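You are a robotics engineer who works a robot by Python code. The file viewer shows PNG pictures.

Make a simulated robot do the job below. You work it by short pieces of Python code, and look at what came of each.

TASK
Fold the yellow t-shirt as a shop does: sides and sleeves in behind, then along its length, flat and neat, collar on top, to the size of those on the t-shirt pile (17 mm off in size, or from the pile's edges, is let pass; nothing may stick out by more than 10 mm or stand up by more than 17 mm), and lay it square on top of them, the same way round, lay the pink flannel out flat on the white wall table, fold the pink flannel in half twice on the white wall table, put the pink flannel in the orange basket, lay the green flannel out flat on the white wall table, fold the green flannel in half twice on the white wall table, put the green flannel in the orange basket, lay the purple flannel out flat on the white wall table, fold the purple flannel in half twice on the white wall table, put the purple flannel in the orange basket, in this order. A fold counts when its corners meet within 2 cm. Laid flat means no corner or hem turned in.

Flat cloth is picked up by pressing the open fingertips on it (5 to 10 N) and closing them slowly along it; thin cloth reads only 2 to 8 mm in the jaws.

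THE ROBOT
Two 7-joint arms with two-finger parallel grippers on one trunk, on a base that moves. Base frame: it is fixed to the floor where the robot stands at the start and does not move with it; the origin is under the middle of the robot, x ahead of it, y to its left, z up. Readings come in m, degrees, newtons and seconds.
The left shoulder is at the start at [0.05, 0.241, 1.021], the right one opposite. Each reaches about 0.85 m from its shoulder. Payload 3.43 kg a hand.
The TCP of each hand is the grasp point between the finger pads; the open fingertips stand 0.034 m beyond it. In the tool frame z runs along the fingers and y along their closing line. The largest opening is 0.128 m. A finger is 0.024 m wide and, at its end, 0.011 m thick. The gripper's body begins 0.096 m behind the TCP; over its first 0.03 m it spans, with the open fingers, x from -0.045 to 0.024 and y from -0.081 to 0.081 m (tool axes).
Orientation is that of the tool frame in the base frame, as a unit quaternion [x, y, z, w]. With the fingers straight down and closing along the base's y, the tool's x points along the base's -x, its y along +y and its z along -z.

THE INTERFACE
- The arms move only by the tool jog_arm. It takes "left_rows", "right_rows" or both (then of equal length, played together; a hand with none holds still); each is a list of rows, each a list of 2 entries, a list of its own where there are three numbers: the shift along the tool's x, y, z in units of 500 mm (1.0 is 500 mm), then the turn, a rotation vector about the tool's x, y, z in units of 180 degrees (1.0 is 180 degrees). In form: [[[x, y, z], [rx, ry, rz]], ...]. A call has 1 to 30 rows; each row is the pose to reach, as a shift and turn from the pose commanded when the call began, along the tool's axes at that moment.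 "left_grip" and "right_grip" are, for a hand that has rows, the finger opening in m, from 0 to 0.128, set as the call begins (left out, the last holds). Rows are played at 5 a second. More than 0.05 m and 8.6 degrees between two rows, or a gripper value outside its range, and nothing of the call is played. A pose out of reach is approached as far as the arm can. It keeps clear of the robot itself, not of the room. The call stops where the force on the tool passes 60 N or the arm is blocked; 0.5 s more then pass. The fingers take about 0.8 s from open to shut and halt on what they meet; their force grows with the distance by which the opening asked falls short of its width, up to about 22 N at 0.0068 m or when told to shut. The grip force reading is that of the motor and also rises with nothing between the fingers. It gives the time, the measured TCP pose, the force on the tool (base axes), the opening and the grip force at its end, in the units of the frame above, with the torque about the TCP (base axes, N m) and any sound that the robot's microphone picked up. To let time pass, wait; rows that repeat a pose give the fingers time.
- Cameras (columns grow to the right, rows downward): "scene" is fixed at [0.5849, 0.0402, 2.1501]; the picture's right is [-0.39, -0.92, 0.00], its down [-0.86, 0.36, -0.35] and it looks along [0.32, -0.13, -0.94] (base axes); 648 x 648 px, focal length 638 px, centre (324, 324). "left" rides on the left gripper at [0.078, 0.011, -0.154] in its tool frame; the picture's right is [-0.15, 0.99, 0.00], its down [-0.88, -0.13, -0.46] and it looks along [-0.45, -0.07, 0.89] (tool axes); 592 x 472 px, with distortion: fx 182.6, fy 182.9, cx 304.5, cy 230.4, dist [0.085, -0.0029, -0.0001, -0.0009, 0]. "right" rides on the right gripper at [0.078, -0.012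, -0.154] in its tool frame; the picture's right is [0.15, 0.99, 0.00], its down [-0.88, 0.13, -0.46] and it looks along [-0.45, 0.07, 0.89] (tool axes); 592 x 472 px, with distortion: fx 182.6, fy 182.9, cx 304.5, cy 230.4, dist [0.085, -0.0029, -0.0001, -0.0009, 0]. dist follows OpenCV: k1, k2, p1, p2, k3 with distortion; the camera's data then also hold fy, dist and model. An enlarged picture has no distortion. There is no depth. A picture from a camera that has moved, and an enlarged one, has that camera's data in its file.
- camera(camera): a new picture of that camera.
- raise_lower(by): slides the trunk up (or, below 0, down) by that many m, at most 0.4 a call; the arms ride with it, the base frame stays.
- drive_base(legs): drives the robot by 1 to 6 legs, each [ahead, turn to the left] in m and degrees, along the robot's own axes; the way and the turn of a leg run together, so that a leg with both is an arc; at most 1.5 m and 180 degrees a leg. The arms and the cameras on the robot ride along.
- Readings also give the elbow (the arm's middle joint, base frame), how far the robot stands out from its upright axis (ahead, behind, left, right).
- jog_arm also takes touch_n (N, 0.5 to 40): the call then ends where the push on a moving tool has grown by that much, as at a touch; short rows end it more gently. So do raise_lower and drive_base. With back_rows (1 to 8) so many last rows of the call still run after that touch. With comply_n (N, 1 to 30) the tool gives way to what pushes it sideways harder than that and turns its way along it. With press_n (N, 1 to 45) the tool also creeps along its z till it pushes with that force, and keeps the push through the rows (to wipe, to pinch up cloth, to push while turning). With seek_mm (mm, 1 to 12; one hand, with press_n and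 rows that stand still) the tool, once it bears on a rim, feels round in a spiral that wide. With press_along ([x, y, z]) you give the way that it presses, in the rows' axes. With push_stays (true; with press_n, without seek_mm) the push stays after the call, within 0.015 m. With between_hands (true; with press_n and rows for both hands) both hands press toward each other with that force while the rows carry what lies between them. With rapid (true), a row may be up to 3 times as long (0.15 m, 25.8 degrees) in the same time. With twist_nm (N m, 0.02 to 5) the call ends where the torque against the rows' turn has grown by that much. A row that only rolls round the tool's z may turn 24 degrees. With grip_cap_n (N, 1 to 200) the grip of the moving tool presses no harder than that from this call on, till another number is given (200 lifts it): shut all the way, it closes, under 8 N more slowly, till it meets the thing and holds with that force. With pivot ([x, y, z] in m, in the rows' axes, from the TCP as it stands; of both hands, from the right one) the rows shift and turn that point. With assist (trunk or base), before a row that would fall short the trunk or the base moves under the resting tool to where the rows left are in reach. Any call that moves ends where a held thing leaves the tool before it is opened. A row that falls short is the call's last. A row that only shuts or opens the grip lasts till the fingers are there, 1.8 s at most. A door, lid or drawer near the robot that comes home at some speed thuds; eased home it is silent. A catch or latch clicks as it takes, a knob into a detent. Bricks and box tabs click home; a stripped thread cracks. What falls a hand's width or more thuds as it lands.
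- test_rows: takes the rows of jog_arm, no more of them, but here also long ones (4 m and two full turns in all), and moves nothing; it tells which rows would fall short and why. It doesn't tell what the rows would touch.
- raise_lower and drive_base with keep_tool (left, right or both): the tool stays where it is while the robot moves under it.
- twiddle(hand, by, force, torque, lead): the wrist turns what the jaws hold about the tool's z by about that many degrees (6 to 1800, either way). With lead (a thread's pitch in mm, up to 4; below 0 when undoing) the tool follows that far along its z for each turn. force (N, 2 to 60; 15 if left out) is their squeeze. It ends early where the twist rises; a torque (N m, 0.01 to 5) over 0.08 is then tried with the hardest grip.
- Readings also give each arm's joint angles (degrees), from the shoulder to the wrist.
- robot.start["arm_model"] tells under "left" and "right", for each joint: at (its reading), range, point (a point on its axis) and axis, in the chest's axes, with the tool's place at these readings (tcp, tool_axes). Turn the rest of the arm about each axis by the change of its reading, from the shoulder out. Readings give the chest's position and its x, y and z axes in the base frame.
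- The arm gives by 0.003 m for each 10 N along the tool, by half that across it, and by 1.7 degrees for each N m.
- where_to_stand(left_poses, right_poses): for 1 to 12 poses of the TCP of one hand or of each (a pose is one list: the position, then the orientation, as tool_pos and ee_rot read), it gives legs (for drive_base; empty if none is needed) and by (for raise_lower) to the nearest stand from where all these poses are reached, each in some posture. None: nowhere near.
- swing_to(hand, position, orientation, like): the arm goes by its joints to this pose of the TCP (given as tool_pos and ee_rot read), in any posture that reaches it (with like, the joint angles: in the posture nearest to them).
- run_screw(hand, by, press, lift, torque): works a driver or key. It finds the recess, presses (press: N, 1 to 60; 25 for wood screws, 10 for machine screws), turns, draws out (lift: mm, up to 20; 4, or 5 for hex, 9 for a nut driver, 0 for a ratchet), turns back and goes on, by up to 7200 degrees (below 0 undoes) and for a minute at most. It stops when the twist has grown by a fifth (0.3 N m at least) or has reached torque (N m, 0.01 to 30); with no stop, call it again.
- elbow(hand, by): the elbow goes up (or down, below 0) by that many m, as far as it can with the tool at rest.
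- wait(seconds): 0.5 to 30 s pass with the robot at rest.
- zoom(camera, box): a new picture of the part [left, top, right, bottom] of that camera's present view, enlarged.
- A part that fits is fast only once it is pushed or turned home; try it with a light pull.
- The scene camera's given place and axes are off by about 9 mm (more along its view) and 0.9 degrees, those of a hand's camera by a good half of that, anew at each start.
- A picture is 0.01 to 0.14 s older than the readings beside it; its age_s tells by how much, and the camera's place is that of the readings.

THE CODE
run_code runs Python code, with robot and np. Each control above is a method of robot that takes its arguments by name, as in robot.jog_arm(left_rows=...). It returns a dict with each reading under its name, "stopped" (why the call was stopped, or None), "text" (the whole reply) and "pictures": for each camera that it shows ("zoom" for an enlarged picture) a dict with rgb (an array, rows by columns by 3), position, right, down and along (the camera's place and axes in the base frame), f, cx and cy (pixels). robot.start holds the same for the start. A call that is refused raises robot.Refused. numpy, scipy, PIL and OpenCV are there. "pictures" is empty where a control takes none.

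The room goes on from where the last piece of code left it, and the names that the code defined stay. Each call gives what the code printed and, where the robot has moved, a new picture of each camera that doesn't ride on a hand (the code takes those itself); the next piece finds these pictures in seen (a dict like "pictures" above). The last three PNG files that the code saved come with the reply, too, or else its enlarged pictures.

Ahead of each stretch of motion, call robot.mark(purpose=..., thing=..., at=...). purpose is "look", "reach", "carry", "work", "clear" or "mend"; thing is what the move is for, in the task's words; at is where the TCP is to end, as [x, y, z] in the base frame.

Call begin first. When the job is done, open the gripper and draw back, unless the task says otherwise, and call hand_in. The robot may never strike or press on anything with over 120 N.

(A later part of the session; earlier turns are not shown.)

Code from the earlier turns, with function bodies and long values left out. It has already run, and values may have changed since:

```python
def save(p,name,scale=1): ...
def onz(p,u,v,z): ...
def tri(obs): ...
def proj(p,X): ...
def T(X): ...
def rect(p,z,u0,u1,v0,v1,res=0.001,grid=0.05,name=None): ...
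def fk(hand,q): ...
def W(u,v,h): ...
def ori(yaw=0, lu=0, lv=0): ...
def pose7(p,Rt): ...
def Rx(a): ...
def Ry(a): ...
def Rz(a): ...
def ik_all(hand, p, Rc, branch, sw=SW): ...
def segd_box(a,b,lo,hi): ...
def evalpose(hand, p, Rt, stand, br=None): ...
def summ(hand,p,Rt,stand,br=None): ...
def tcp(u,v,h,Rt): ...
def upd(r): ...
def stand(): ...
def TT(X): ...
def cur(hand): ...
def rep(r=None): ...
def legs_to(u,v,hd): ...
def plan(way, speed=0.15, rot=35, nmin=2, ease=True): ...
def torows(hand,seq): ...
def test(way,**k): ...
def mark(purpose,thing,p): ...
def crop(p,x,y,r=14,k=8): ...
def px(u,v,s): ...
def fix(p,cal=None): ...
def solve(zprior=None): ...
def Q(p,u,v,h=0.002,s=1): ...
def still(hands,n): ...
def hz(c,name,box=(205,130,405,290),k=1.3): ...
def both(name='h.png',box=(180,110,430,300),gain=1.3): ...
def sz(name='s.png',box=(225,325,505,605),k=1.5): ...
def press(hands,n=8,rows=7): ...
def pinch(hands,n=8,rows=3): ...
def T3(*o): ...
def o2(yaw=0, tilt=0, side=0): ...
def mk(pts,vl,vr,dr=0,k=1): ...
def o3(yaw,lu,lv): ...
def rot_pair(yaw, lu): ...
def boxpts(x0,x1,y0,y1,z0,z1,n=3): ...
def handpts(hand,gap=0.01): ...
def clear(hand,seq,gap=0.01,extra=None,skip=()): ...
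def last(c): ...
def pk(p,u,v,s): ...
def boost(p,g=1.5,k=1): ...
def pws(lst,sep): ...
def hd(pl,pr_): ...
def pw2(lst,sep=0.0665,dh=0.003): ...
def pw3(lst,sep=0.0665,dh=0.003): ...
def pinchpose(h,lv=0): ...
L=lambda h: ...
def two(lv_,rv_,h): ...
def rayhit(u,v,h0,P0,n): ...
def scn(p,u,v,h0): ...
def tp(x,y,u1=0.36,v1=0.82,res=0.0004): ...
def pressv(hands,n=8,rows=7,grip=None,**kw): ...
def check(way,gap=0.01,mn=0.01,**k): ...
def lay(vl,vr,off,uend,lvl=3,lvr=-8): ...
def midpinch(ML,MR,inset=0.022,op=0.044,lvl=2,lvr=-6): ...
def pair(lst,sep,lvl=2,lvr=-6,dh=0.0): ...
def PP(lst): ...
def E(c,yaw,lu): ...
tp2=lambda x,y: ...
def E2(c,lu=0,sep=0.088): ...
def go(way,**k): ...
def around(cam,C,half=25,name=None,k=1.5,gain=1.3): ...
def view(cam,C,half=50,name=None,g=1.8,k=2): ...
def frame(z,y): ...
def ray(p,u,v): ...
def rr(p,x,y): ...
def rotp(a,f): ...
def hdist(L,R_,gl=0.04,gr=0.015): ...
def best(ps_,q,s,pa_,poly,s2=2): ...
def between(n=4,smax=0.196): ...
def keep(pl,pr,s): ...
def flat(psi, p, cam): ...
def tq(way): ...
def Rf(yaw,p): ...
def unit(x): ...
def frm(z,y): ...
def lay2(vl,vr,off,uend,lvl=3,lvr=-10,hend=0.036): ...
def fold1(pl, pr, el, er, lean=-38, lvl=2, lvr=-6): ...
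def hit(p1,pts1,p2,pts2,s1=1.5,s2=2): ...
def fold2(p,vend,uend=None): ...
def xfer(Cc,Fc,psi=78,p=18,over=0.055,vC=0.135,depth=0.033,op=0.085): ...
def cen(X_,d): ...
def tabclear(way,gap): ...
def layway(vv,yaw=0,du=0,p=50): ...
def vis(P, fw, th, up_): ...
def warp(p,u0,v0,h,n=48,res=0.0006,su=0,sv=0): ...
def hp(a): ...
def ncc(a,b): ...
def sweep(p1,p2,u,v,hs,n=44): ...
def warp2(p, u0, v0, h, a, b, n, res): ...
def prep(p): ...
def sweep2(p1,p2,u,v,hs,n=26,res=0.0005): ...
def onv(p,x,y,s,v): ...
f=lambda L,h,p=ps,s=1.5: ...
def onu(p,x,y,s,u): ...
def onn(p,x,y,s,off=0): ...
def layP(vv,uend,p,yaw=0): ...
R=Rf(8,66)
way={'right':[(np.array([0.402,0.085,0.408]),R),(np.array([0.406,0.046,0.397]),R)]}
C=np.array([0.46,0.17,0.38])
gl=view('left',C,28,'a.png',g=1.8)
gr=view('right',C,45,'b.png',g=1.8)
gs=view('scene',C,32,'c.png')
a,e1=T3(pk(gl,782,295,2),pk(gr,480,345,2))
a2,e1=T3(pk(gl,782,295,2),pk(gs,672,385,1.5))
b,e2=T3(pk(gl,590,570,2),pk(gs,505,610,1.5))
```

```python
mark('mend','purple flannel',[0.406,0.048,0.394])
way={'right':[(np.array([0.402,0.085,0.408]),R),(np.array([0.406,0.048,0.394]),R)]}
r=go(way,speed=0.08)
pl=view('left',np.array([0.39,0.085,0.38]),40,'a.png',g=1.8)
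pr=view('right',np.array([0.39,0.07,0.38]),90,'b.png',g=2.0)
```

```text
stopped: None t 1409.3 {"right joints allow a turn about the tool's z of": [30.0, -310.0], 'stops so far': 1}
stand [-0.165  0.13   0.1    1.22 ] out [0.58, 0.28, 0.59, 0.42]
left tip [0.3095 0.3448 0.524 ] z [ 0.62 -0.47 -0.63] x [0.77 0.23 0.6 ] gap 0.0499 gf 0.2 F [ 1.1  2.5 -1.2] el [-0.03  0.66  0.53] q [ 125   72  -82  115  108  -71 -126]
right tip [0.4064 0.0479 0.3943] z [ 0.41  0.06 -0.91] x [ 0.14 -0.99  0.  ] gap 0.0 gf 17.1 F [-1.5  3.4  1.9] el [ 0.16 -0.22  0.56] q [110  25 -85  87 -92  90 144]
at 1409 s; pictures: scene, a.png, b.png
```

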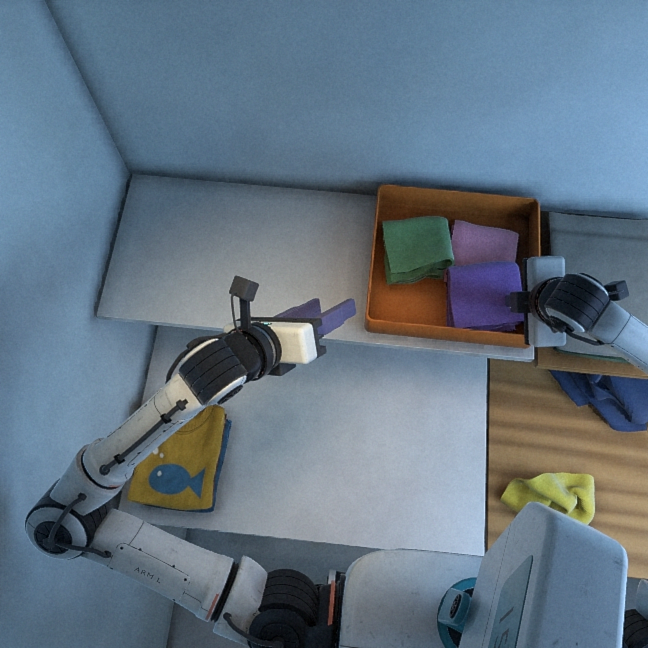

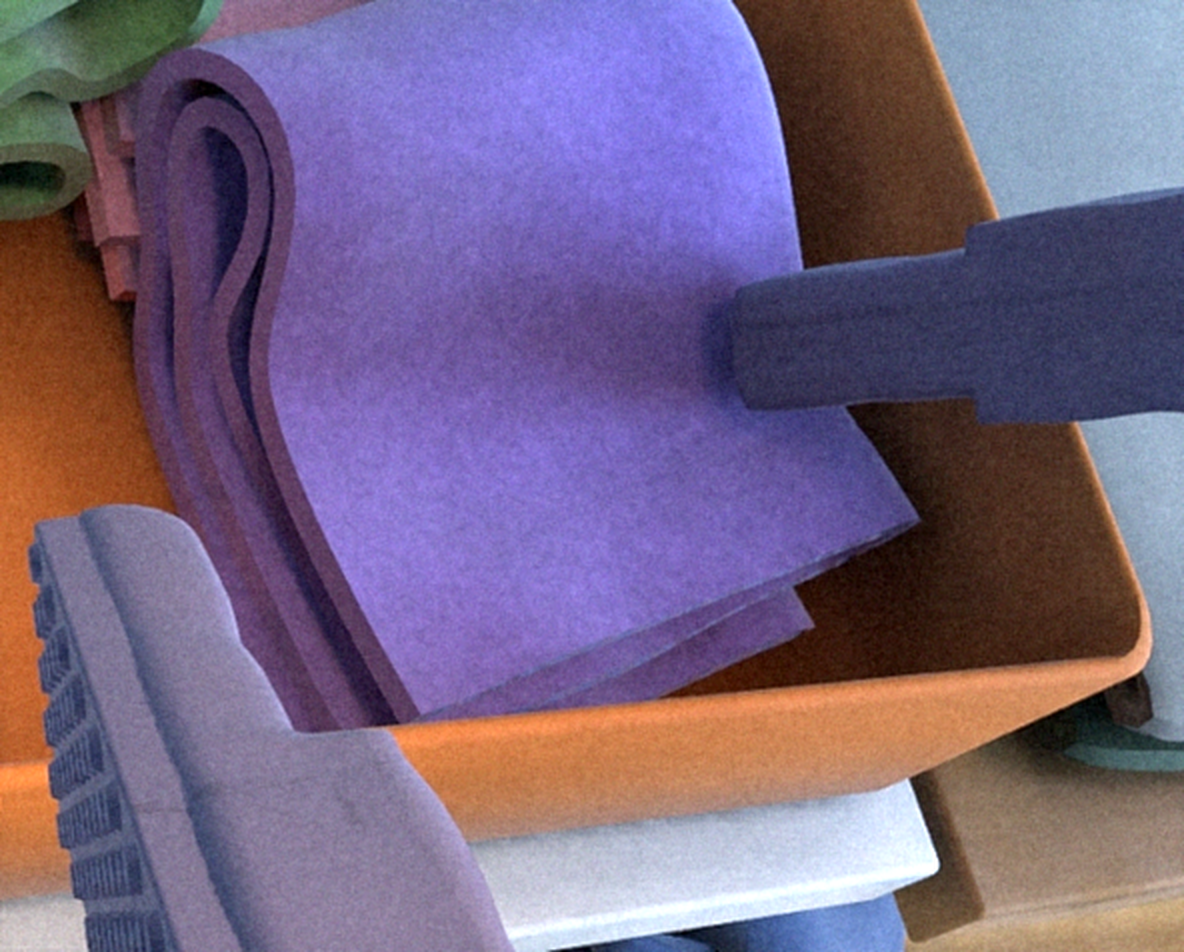

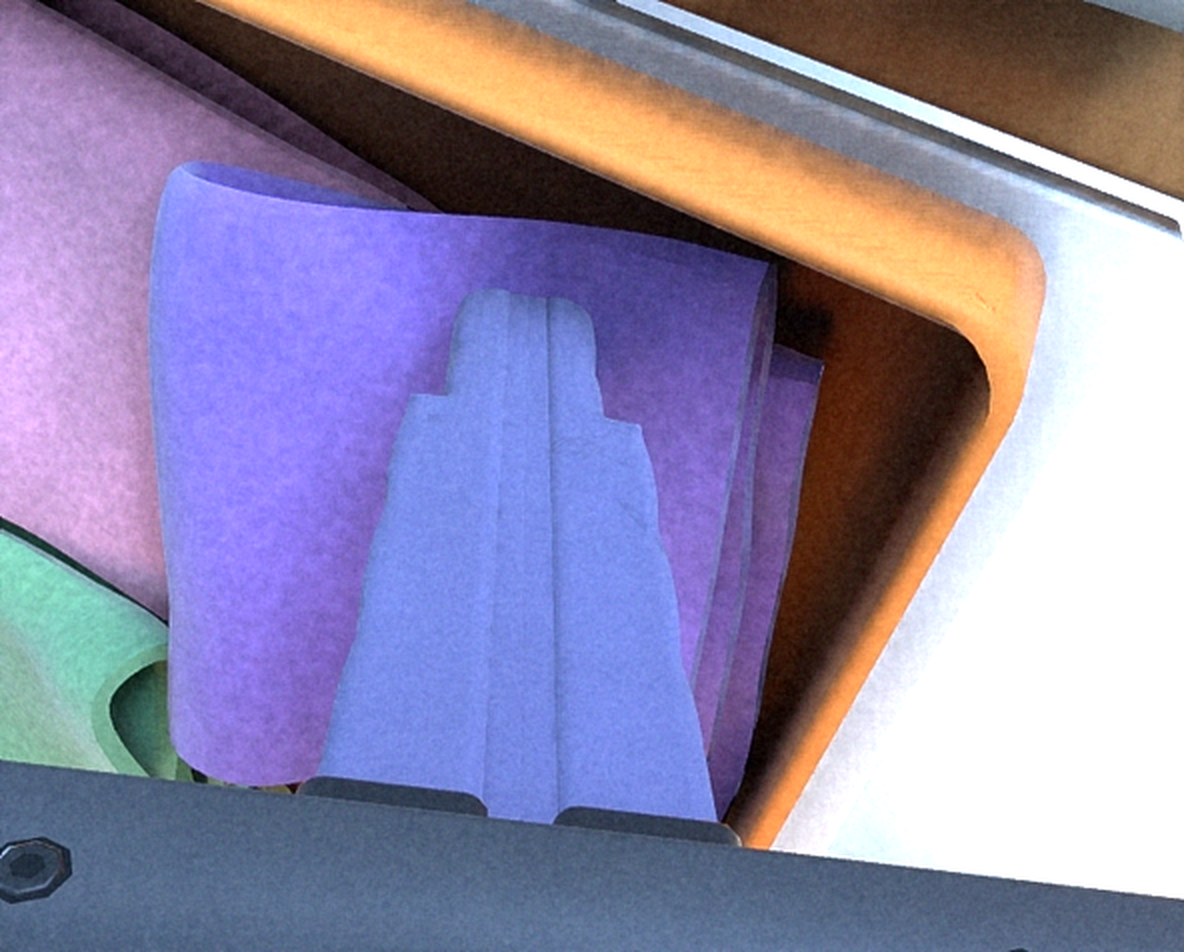

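```python
a,e1=T3(pk(pr,772,264,2),pk(pl,918,519,2));b,e2=T3(pk(pr,824,362,2),pk(pl,813,627,2))
print(a,e1,b,e2,np.linalg.norm((a-b)[:2]),np.linalg.norm(a-b))
mark('mend','purple flannel',[0.400,0.057,0.382])
way={'right':[(np.array([0.4055,0.048,0.384]),R),(np.array([0.400,0.057,0.382]),R)]}
r=go(way,speed=0.014)
pl=view('left',np.array([0.39,0.085,0.38]),40,'a.png',g=1.8)
pr=view('right',np.array([0.39,0.07,0.38]),90,'b.png',g=2.0)
```

```text
[0.3777 0.0201 0.3829] [0.002, 0.002] [0.3649 0.0367 0.3683] [0.0018, 0.0018] 0.020961870145576218 0.025545253962331232
stopped: None t 1411.6 {"right joints allow a turn about the tool's z of": [20.0, -310.0], 'stops so far': 1}
stand [-0.165  0.13   0.1    1.22 ] out [0.58, 0.28, 0.59, 0.41]
left tip [0.3095 0.3448 0.524 ] z [ 0.62 -0.47 -0.63] x [0.77 0.23 0.6 ] gap 0.0499 gf 0.1 F [ 0.1  2.7 -0.9] el [-0.03  0.66  0.53] q [ 125   72  -82  115  108  -71 -126]
right tip [0.4002 0.0571 0.3813] z [ 0.4   0.05 -0.92] x [ 0.14 -0.99  0.  ] gap 0.0 gf 17.2 F [-0.2  1.4  2.2] el [ 0.16 -0.22  0.56] q [109  24 -86  88 -93  90 147]
at 1412 s; pictures: scene, a.png, b.png
```

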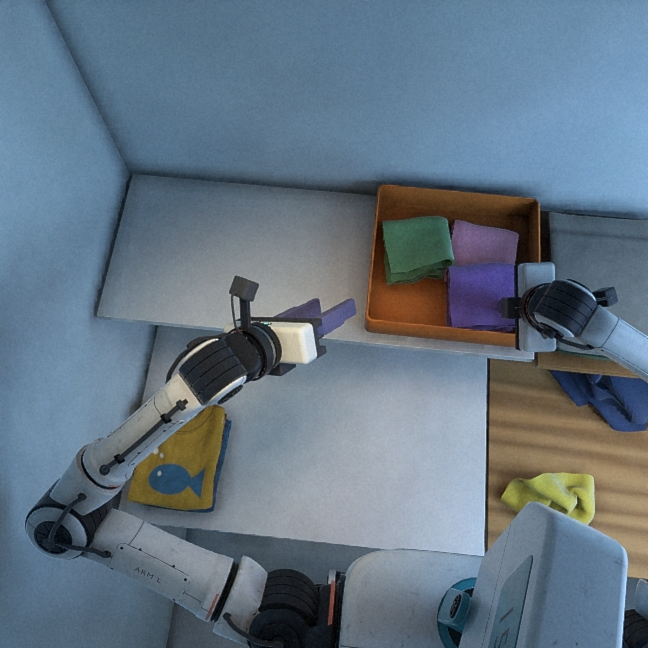

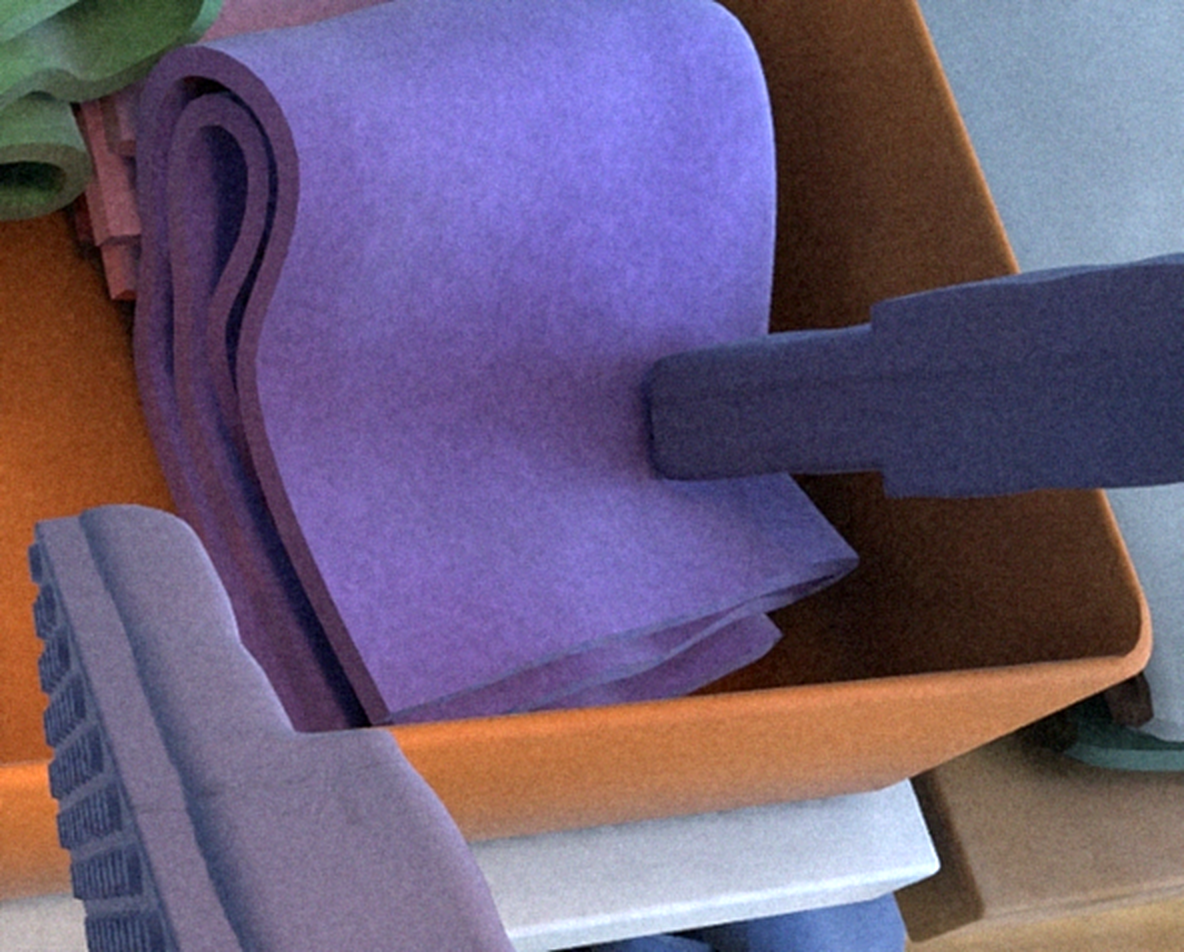

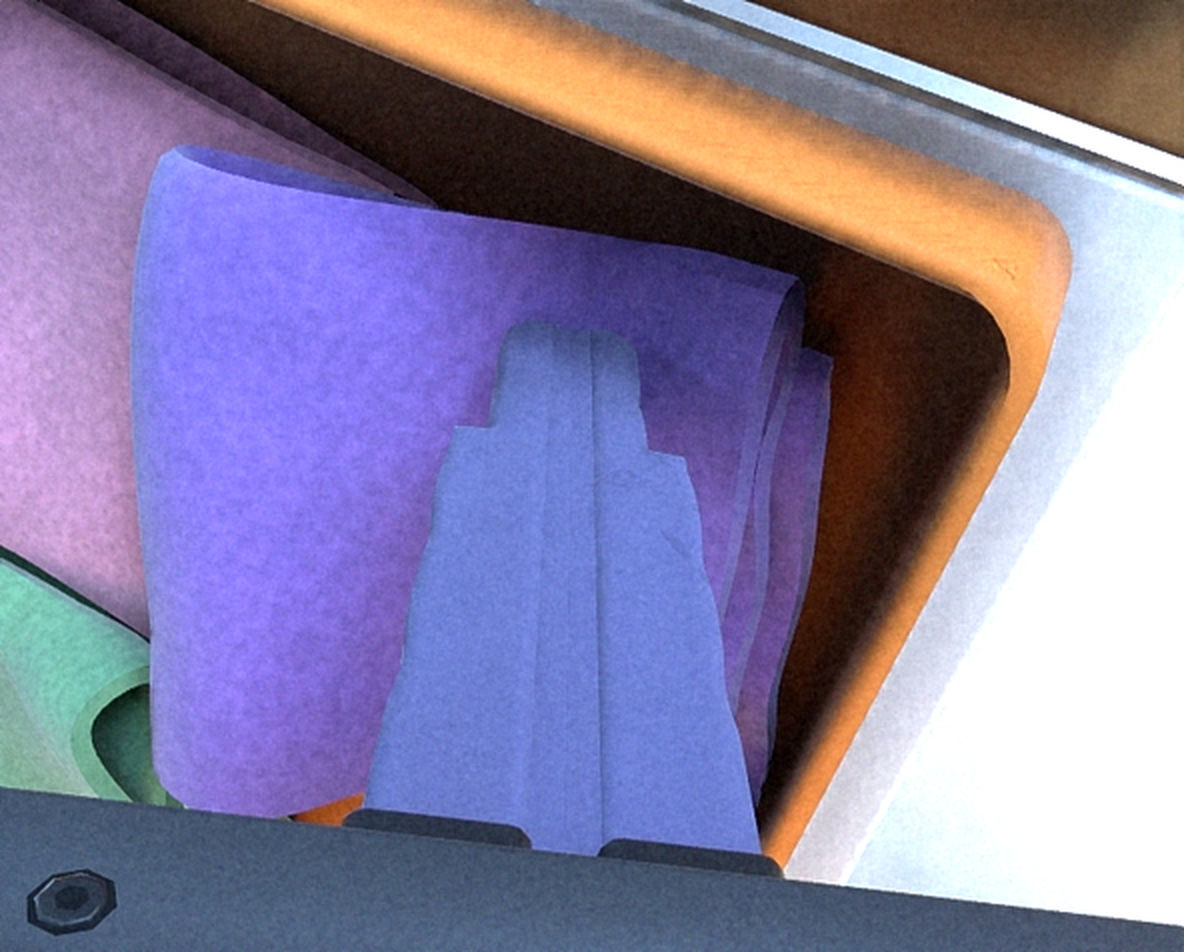

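```python
a,e1=T3(pk(pr,800,281,2),pk(pl,858,560,2));b,e2=T3(pk(pr,833,358,2),pk(pl,781,634,2))
print(a,e1,b,e2,np.linalg.norm((a-b)[:2]),np.linalg.norm(a-b))
print(Q(pl,388,720,0.378,2))
```

```text
[0.3741 0.0271 0.374 ] [0.0023, 0.0023] [0.3656 0.0398 0.3639] [0.0019, 0.0019] 0.015282015573869837 0.0183180239108917
[0.3542 0.1471 0.378 ]
at 1412 s; pictures: none, as the robot has not moved
```

```python
mark('clear','purple flannel',[0.405,0.115,0.415])
way={'right':[(np.array([0.398,0.0605,0.3835]),R),(np.array([0.397,0.063,0.393]),R)]}
r=go(way,speed=0.015,quiet=True)
way={'right':[(np.array([0.398,0.07,0.405]),R),(np.array([0.402,0.118,0.415]),R)]}
r=go(way,speed=0.08)
pl=view('left',np.array([0.39,0.085,0.38]),40,'a.png',g=1.8)
pr=view('right',np.array([0.38,0.085,0.38]),90,'b.png',g=2.0)
```

```text
stopped: None t 1414.8 {"right joints allow a turn about the tool's z of": [20.0, -320.0], 'stops so far': 1}
stand [-0.165  0.13   0.1    1.22 ] out [0.58, 0.28, 0.59, 0.35]
left tip [0.3095 0.3448 0.524 ] z [ 0.62 -0.47 -0.63] x [0.77 0.23 0.6 ] gap 0.0499 gf 0.1 F [ 0.2  0.9 -1.2] el [-0.03  0.66  0.53] q [ 125   72  -82  115  108  -71 -126]
right tip [0.4026 0.1177 0.4151] z [ 0.41  0.05 -0.91] x [ 0.13 -0.99  0.  ] gap 0.0 gf 17.2 F [-1.1  1.4  0. ] el [ 0.17 -0.16  0.58] q [112  12 -84  77 -92  92 148]
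at 1415 s; pictures: scene, a.png, b.png
```

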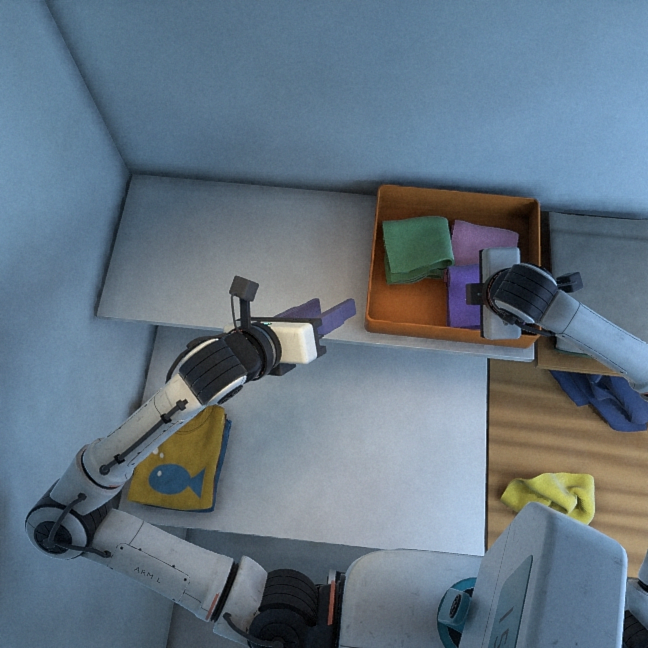

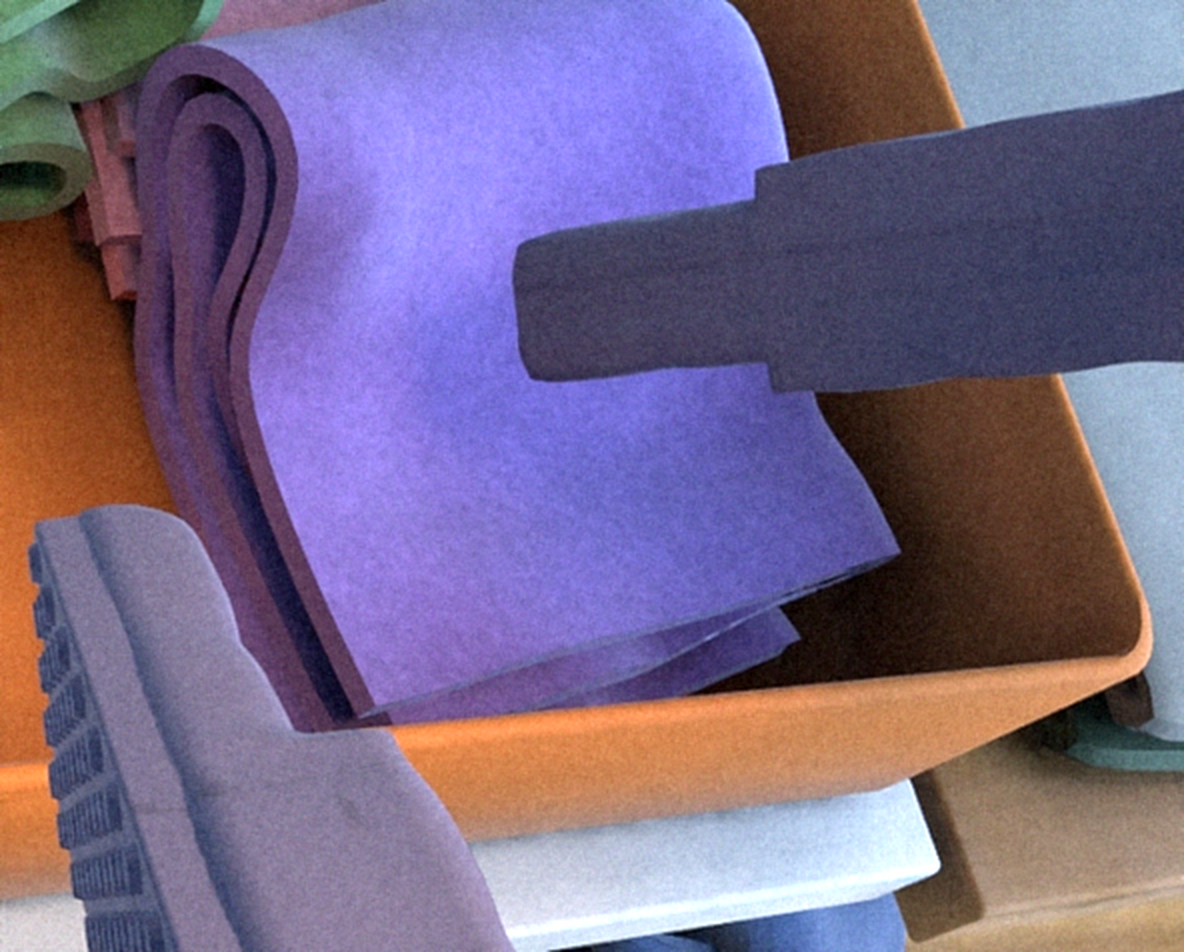

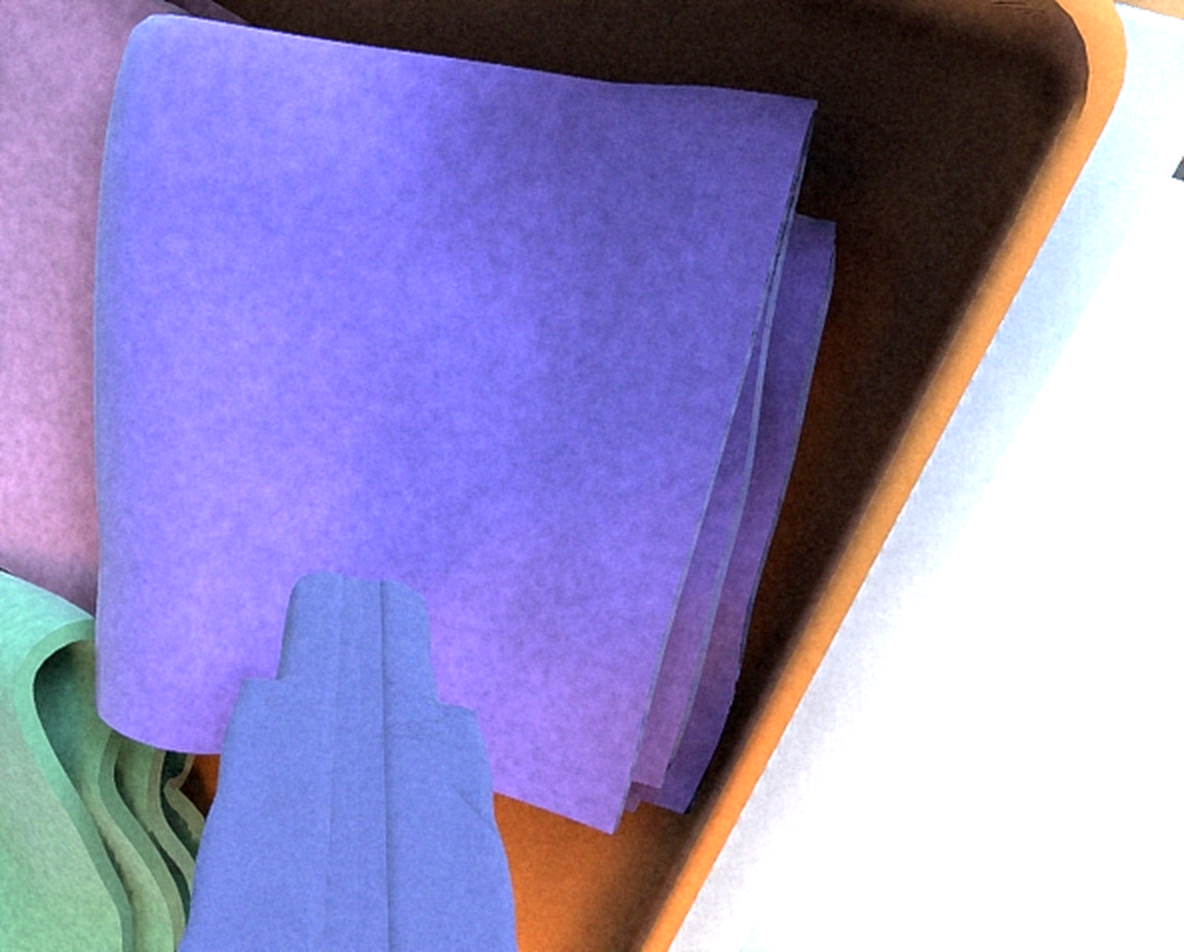

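```python
a,e1=T3(pk(pr,816,101,2),pk(pl,900,552,2));b,e2=T3(pk(pr,835,223,2),pk(pl,800,638,2))
print(a,e1,b,e2,np.linalg.norm((a-b)[:2]),np.linalg.norm(a-b))
t,e=T3(pk(pr,614,833,2),pk(pl,372,712,2));print(t,e)
cs={'top':Q(pr,614,833,t[2],2),'2':Q(pr,661,788,0.370,2),'3':Q(pr,687,814,0.364,2),'bot':Q(pr,634,812,0.360,2)}
def pairs(cs):
    for k in cs: print(k,np.round(cs[k],4))
    ks=list(cs)
    for i in range(4):
        for j in range(i+1,4): print(ks[i],ks[j],round(np.linalg.norm((cs[ks[i]]-cs[ks[j]])[:2]),4),round(np.linalg.norm(cs[ks[i]]-cs[ks[j]]),4))
pairs(cs)
C=np.array([0.45,0.23,0.375])
gl=view('left',C,40,'a.png',g=1.8)
gr=view('right',C,45,'b.png',g=1.8)
gs=view('scene',np.array([0.49,0.21,0.38]),48,'c.png')
```

```text
[0.3729 0.0247 0.3809] [0.0018, 0.0018] [0.3641 0.0391 0.3669] [0.0013, 0.0013] 0.01687601848778321 0.021927152117865216
[0.3548 0.1494 0.3776] [0.001, 0.001]
top [0.3538 0.1491 0.3776]
2 [0.3497 0.1399 0.37  ]
3 [0.3431 0.1456 0.364 ]
bot [0.3527 0.1524 0.36  ]
top 2 0.0101 0.0127
top 3 0.0113 0.0177
top bot 0.0034 0.0179
2 3 0.0087 0.0105
2 bot 0.0128 0.0163
3 bot 0.0117 0.0124
at 1415 s; pictures: a.png, b.png, c.png
```

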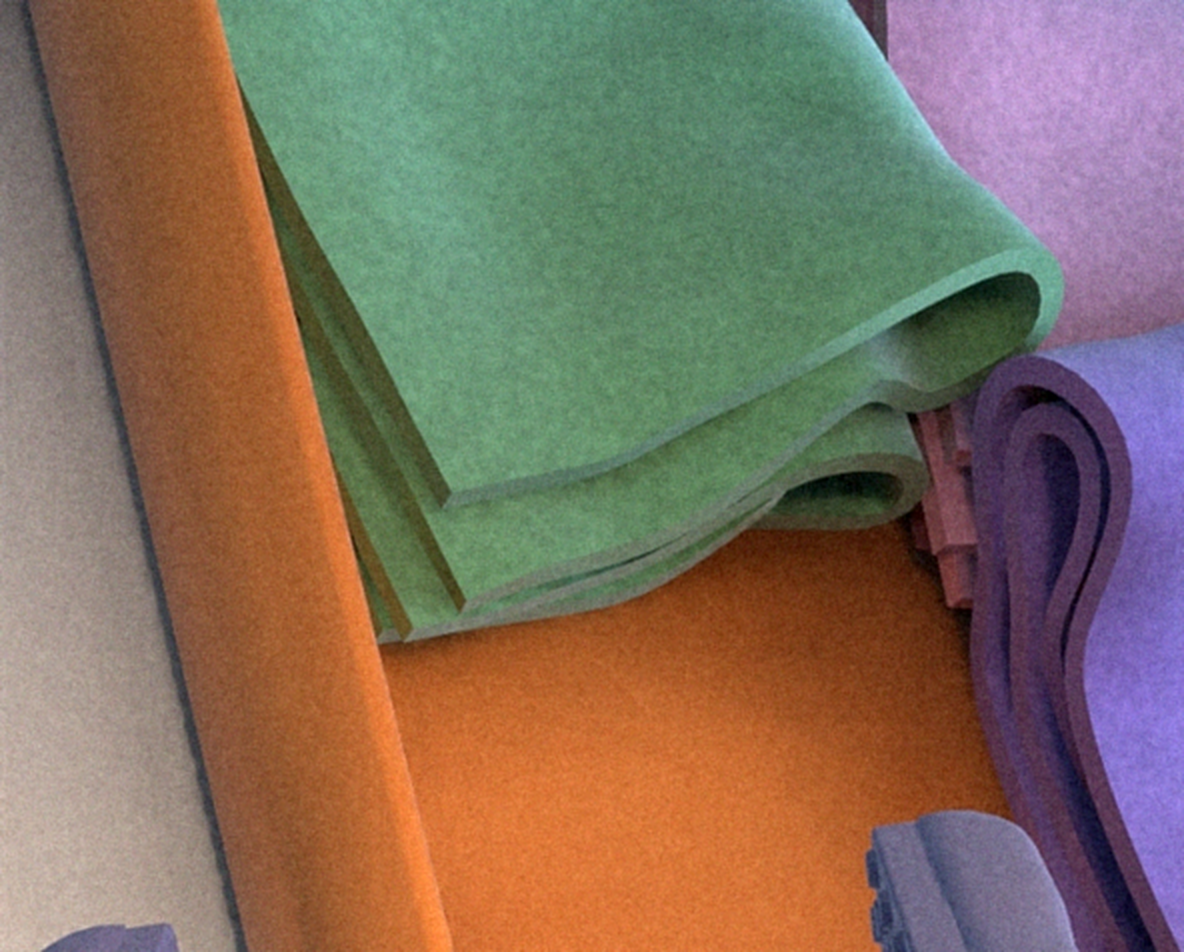

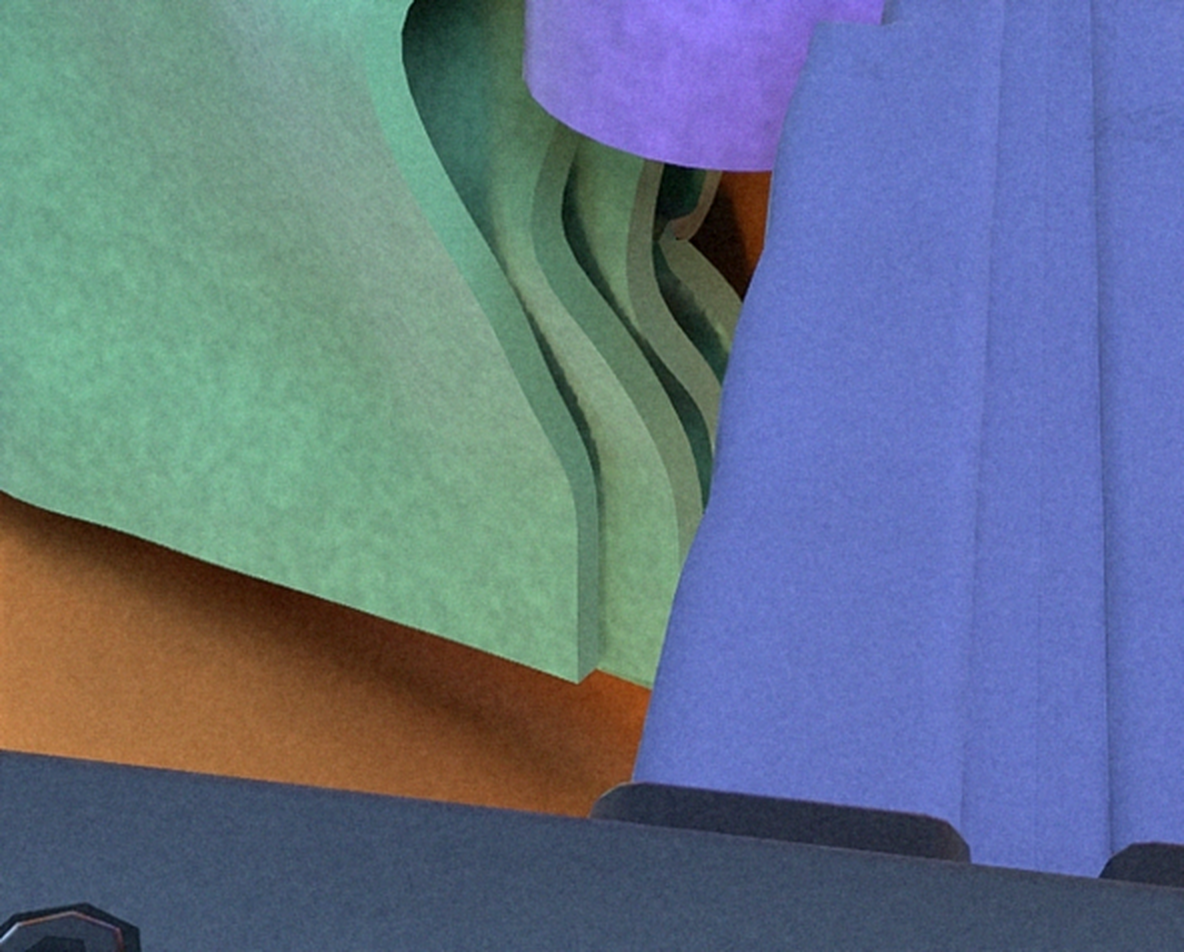

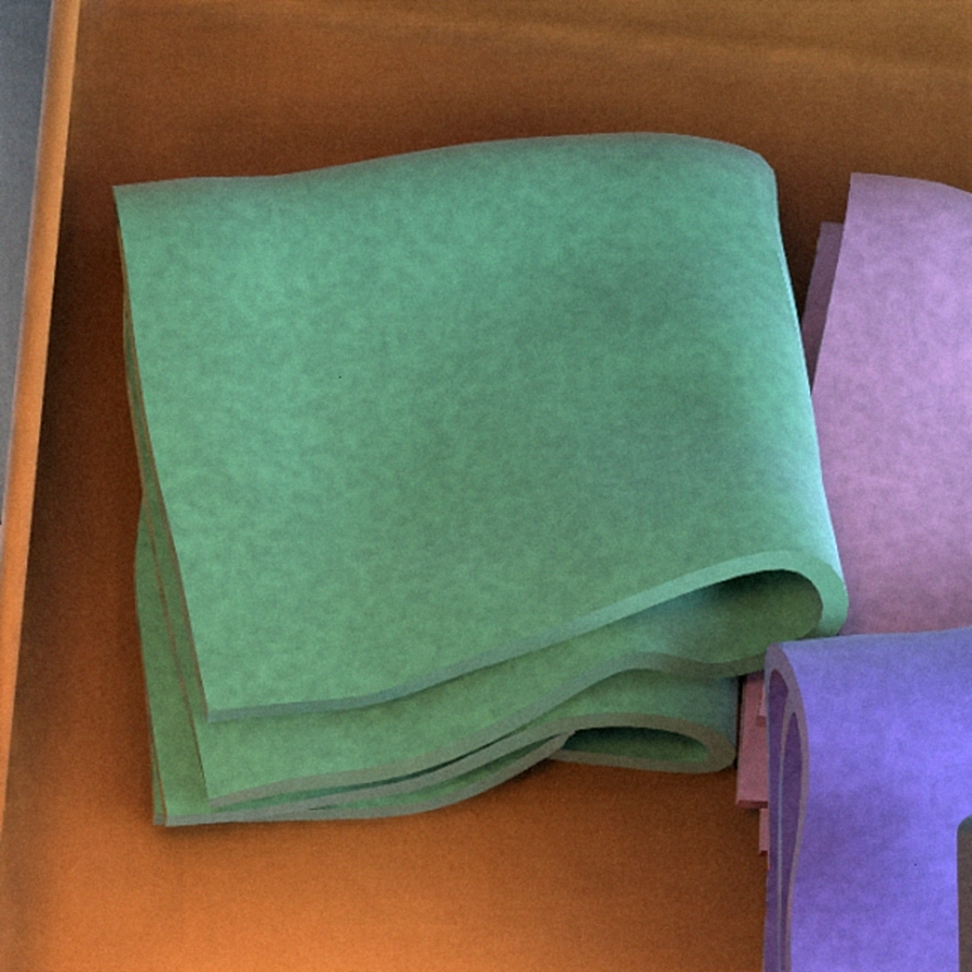

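```python
t,e=T3(pk(gl,452,492,2),pk(gr,578,683,2));print(t,e)
t1,e=T3(pk(gl,452,492,2),pk(gs,209,711,1.5));print(t1,e)
t2,e=T3(pk(gl,466,599,2),pk(gs,209,799,1.5));print(t2,e)
t3,e=T3(pk(gl,410,629,2),pk(gs,166,816,1.5));print(t3,e)
t4,e=T3(pk(gl,378,634,2),pk(gs,154,816,1.5));print(t4,e)
pairs({'top':t1,'2':t2,'3':t3,'bot':t4})
pairs({'top':Q(gs,209,711,0.376,1.5),'2':Q(gs,209,799,0.371,1.5),'3':Q(gs,166,816,0.366,1.5),'bot':Q(gs,154,816,0.362,1.5)})
# front edge of the top layer
for (x,y),(x2,y2) in [((620,460),(390,693)),((1010,252),(780,552))]:
    print(T3(pk(gl,x,y,2),pk(gs,x2,y2,1.5)))
```

```text
[0.4463 0.2577 0.3782] [0.0006, 0.0006]
[0.4462 0.2571 0.3774] [0.0011, 0.0011]
[0.4327 0.2554 0.3704] [0.0011, 0.0011]
[0.4316 0.2623 0.3639] [0.0011, 0.0011]
[0.4347 0.264  0.3569] [0.0011, 0.0011]
top [0.4462 0.2571 0.3774]
2 [0.4327 0.2554 0.3704]
3 [0.4316 0.2623 0.3639]
bot [0.4347 0.264  0.3569]
top 2 0.0136 0.0153
top 3 0.0155 0.0206
top bot 0.0134 0.0245
2 3 0.007 0.0095
2 bot 0.0088 0.0161
3 bot 0.0035 0.0078
top [0.4457 0.2568 0.376 ]
2 [0.4312 0.2553 0.371 ]
3 [0.4295 0.2623 0.366 ]
bot [0.4311 0.2641 0.362 ]
top 2 0.0146 0.0154
top 3 0.0171 0.0198
top bot 0.0163 0.0215
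2 3 0.0071 0.0087
2 bot 0.0088 0.0126
3 bot 0.0025 0.0047
(array([0.4539, 0.2257, 0.375 ]), [0.0009, 0.0009])
(array([0.4744, 0.1632, 0.4022]), [0.0011, 0.0011])
at 1415 s; pictures: none, as the robot has not moved
```

```python
for yaw,p in ((8,66),(15,62),(20,60),(25,58)):
    R2=Rf(yaw,p)
    way={'right':[(np.array([0.425,0.165,0.432]),Rf((8+yaw)/2,(66+p)/2)),(np.array([0.470,0.215,0.415]),R2),(np.array([0.483,0.224,0.392]),R2)]}
    print(yaw,p,check(way,0.0,mn=0.004,skip=('basket',)))
    print(test({'right':way['right']+[(np.array([0.483,0.224,0.379]),R2),(np.array([0.472,0.232,0.379]),R2)]}))
```

```text
right {'shelf': (0.026, 'fing', 7)}
hands 0.088 7 of 8
8 rows; right hand would fall short: row 6, 7, 8 (row 6: the arm would meet the robot's body; short by 0.005 m and 0.0 degrees; no clear posture reaches the last pose from here; it does with the base 0.1 m ahead and 0.0 to the left; it does with the tool turned by [-5.0, -14.0, 0.0] degrees about the base axes; with assist the robot looks for a place from which the rows are in reach)
*** NOT OK
8 66 False
8 rows; right hand would fall short: row 6, 7, 8 (row 6: the arm would meet the robot's body; short by 0.027 m and 0.0 degrees; no clear posture reaches the last pose from here; it does with the base 0.1 m ahead and 0.0 to the left; it does with the tool turned by [-5.0, -14.0, 0.0] degrees about the base axes; with assist the robot looks for a place from which the rows are in reach)
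False
right {'shelf': (0.025, 'fing', 7)}
hands 0.106 7 of 8
8 rows; every row is in reach
15 62 True
8 rows; every row is in reach
True
right {'shelf': (0.025, 'fing', 7)}
hands 0.117 7 of 8
8 rows; every row is in reach
20 60 True
8 rows; every row is in reach
True
right {'shelf': (0.024, 'fing', 7)}
hands 0.128 6 of 8
8 rows; every row is in reach
25 58 True
8 rows; every row is in reach
True
at 1415 s; pictures: scene
```

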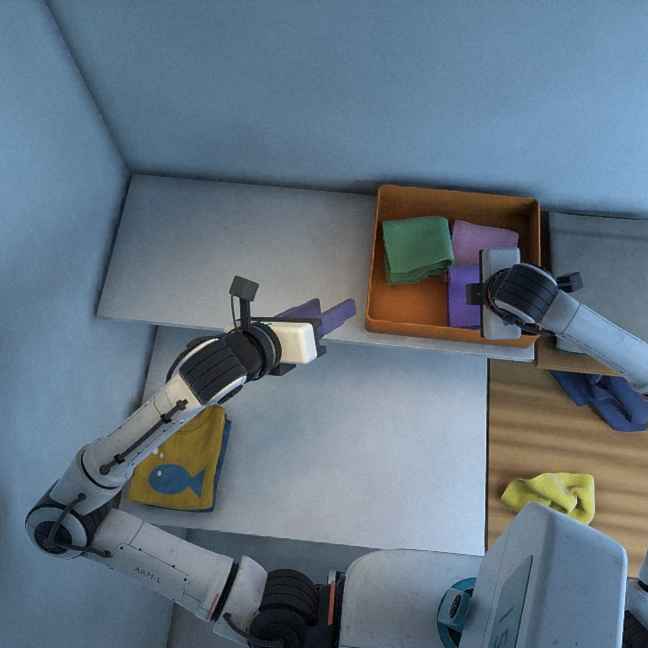

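```python
R2=Rf(20,60)
mark('mend','green flannel',[0.483,0.224,0.392])
way={'right':[(np.array([0.425,0.165,0.432]),Rf(14,63)),(np.array([0.470,0.215,0.415]),R2),(np.array([0.483,0.224,0.392]),R2)]}
r=go(way,speed=0.1)
gl=view('left',np.array([0.48,0.215,0.38]),45,'a.png',g=1.8)
gr=view('right',np.array([0.48,0.215,0.38]),90,'b.png',g=2.0)
```

```text
stopped: None t 1417.3 {"right joints allow a turn about the tool's z of": [40.0, -290.0], 'stops so far': 1}
stand [-0.165  0.13   0.1    1.22 ] out [0.66, 0.28, 0.59, 0.3]
left tip [0.3095 0.3448 0.524 ] z [ 0.62 -0.47 -0.63] x [0.77 0.23 0.6 ] gap 0.0499 gf 0.0 F [ 0.1  1.5 -1.6] el [-0.03  0.66  0.53] q [ 125   72  -82  115  108  -71 -126]
right tip [0.4824 0.224  0.3918] z [ 0.47  0.17 -0.87] x [ 0.34 -0.94 -0.  ] gap 0.0 gf 17.6 F [-0.1  0.2  1.7] el [ 0.18 -0.05  0.55] q [107  -7 -85  47 -96  79 125]
at 1417 s; pictures: scene, a.png, b.png
```

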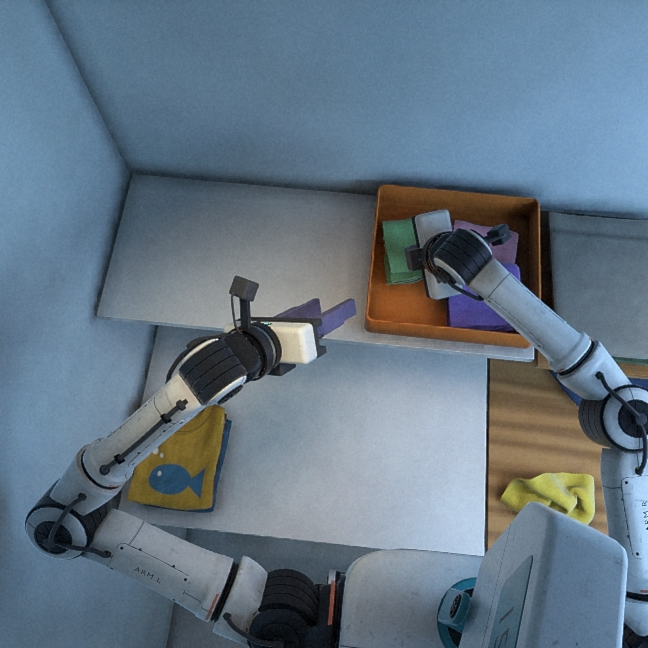

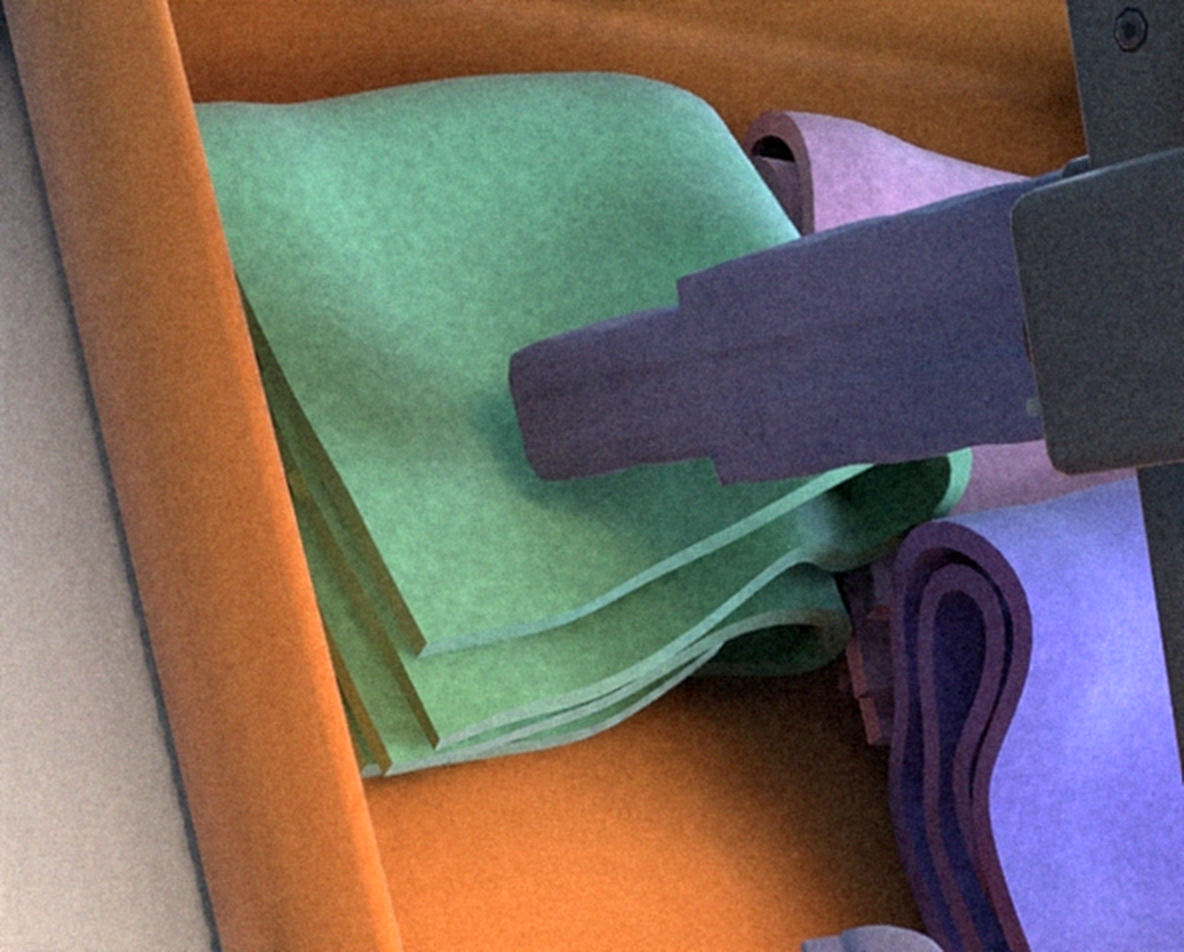

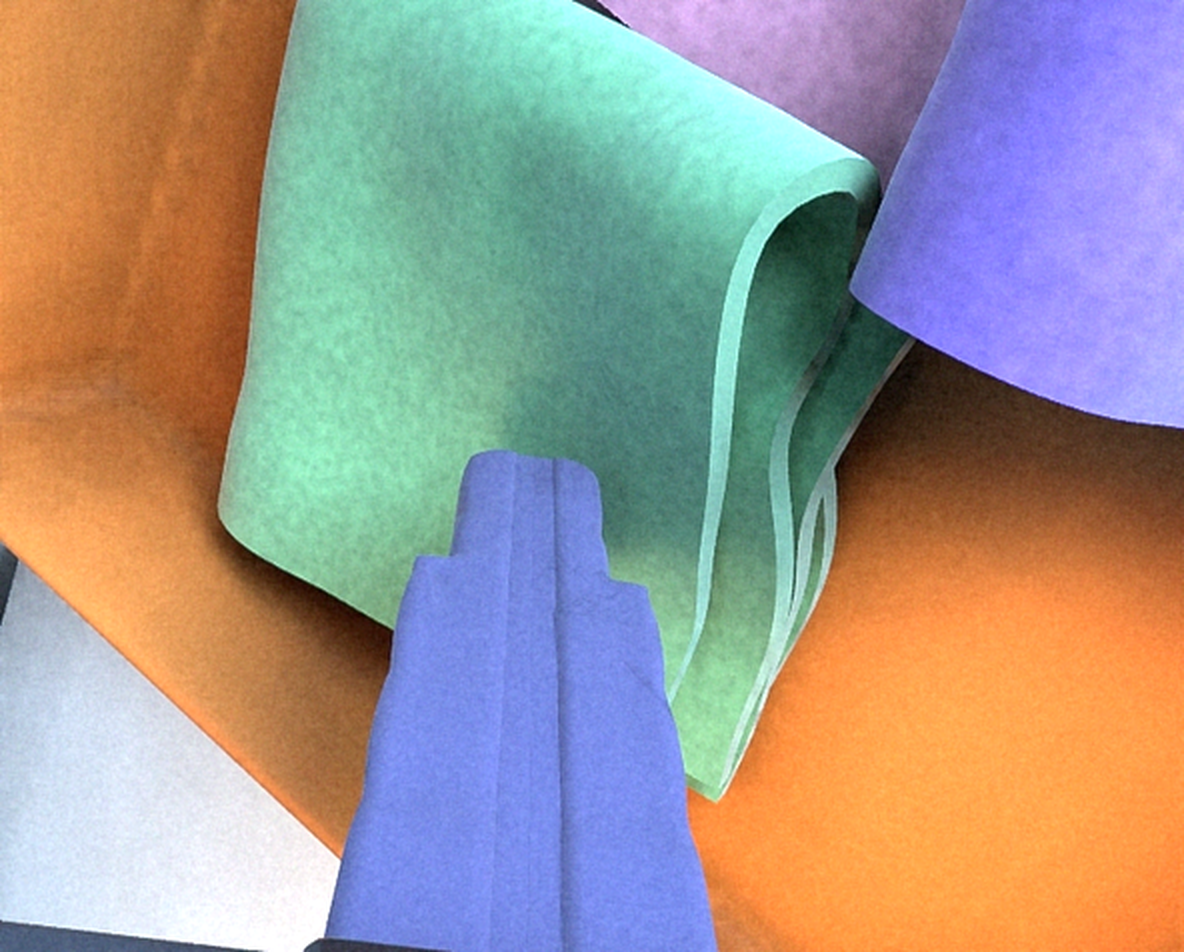

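```python
mark('mend','green flannel',[0.474,0.230,0.378])
way={'right':[(np.array([0.483,0.224,0.3795]),R2),(np.array([0.474,0.230,0.378]),R2)]}
r=go(way,speed=0.015)
gl=view('left',np.array([0.48,0.215,0.38]),45,'a.png',g=1.8)
gr=view('right',np.array([0.48,0.215,0.38]),90,'b.png',g=2.0)
```

```text
stopped: None t 1419.6 {"right joints allow a turn about the tool's z of": [40.0, -300.0], 'stops so far': 1}
stand [-0.165  0.13   0.2    1.22 ] out [0.65, 0.28, 0.59, 0.3]
left tip [0.3095 0.3448 0.524 ] z [ 0.62 -0.47 -0.63] x [0.77 0.23 0.6 ] gap 0.0499 gf 0.0 F [ 0.2  1.6 -1. ] el [-0.03  0.66  0.53] q [ 125   72  -82  115  108  -71 -126]
right tip [0.4735 0.23   0.3788] z [ 0.47  0.17 -0.87] x [ 0.34 -0.94  0.  ] gap 0.0 gf 17.3 F [0.2 0.  1.6] el [ 0.18 -0.06  0.55] q [106  -6 -86  51 -98  78 129]
at 1420 s; pictures: scene, a.png, b.png
```

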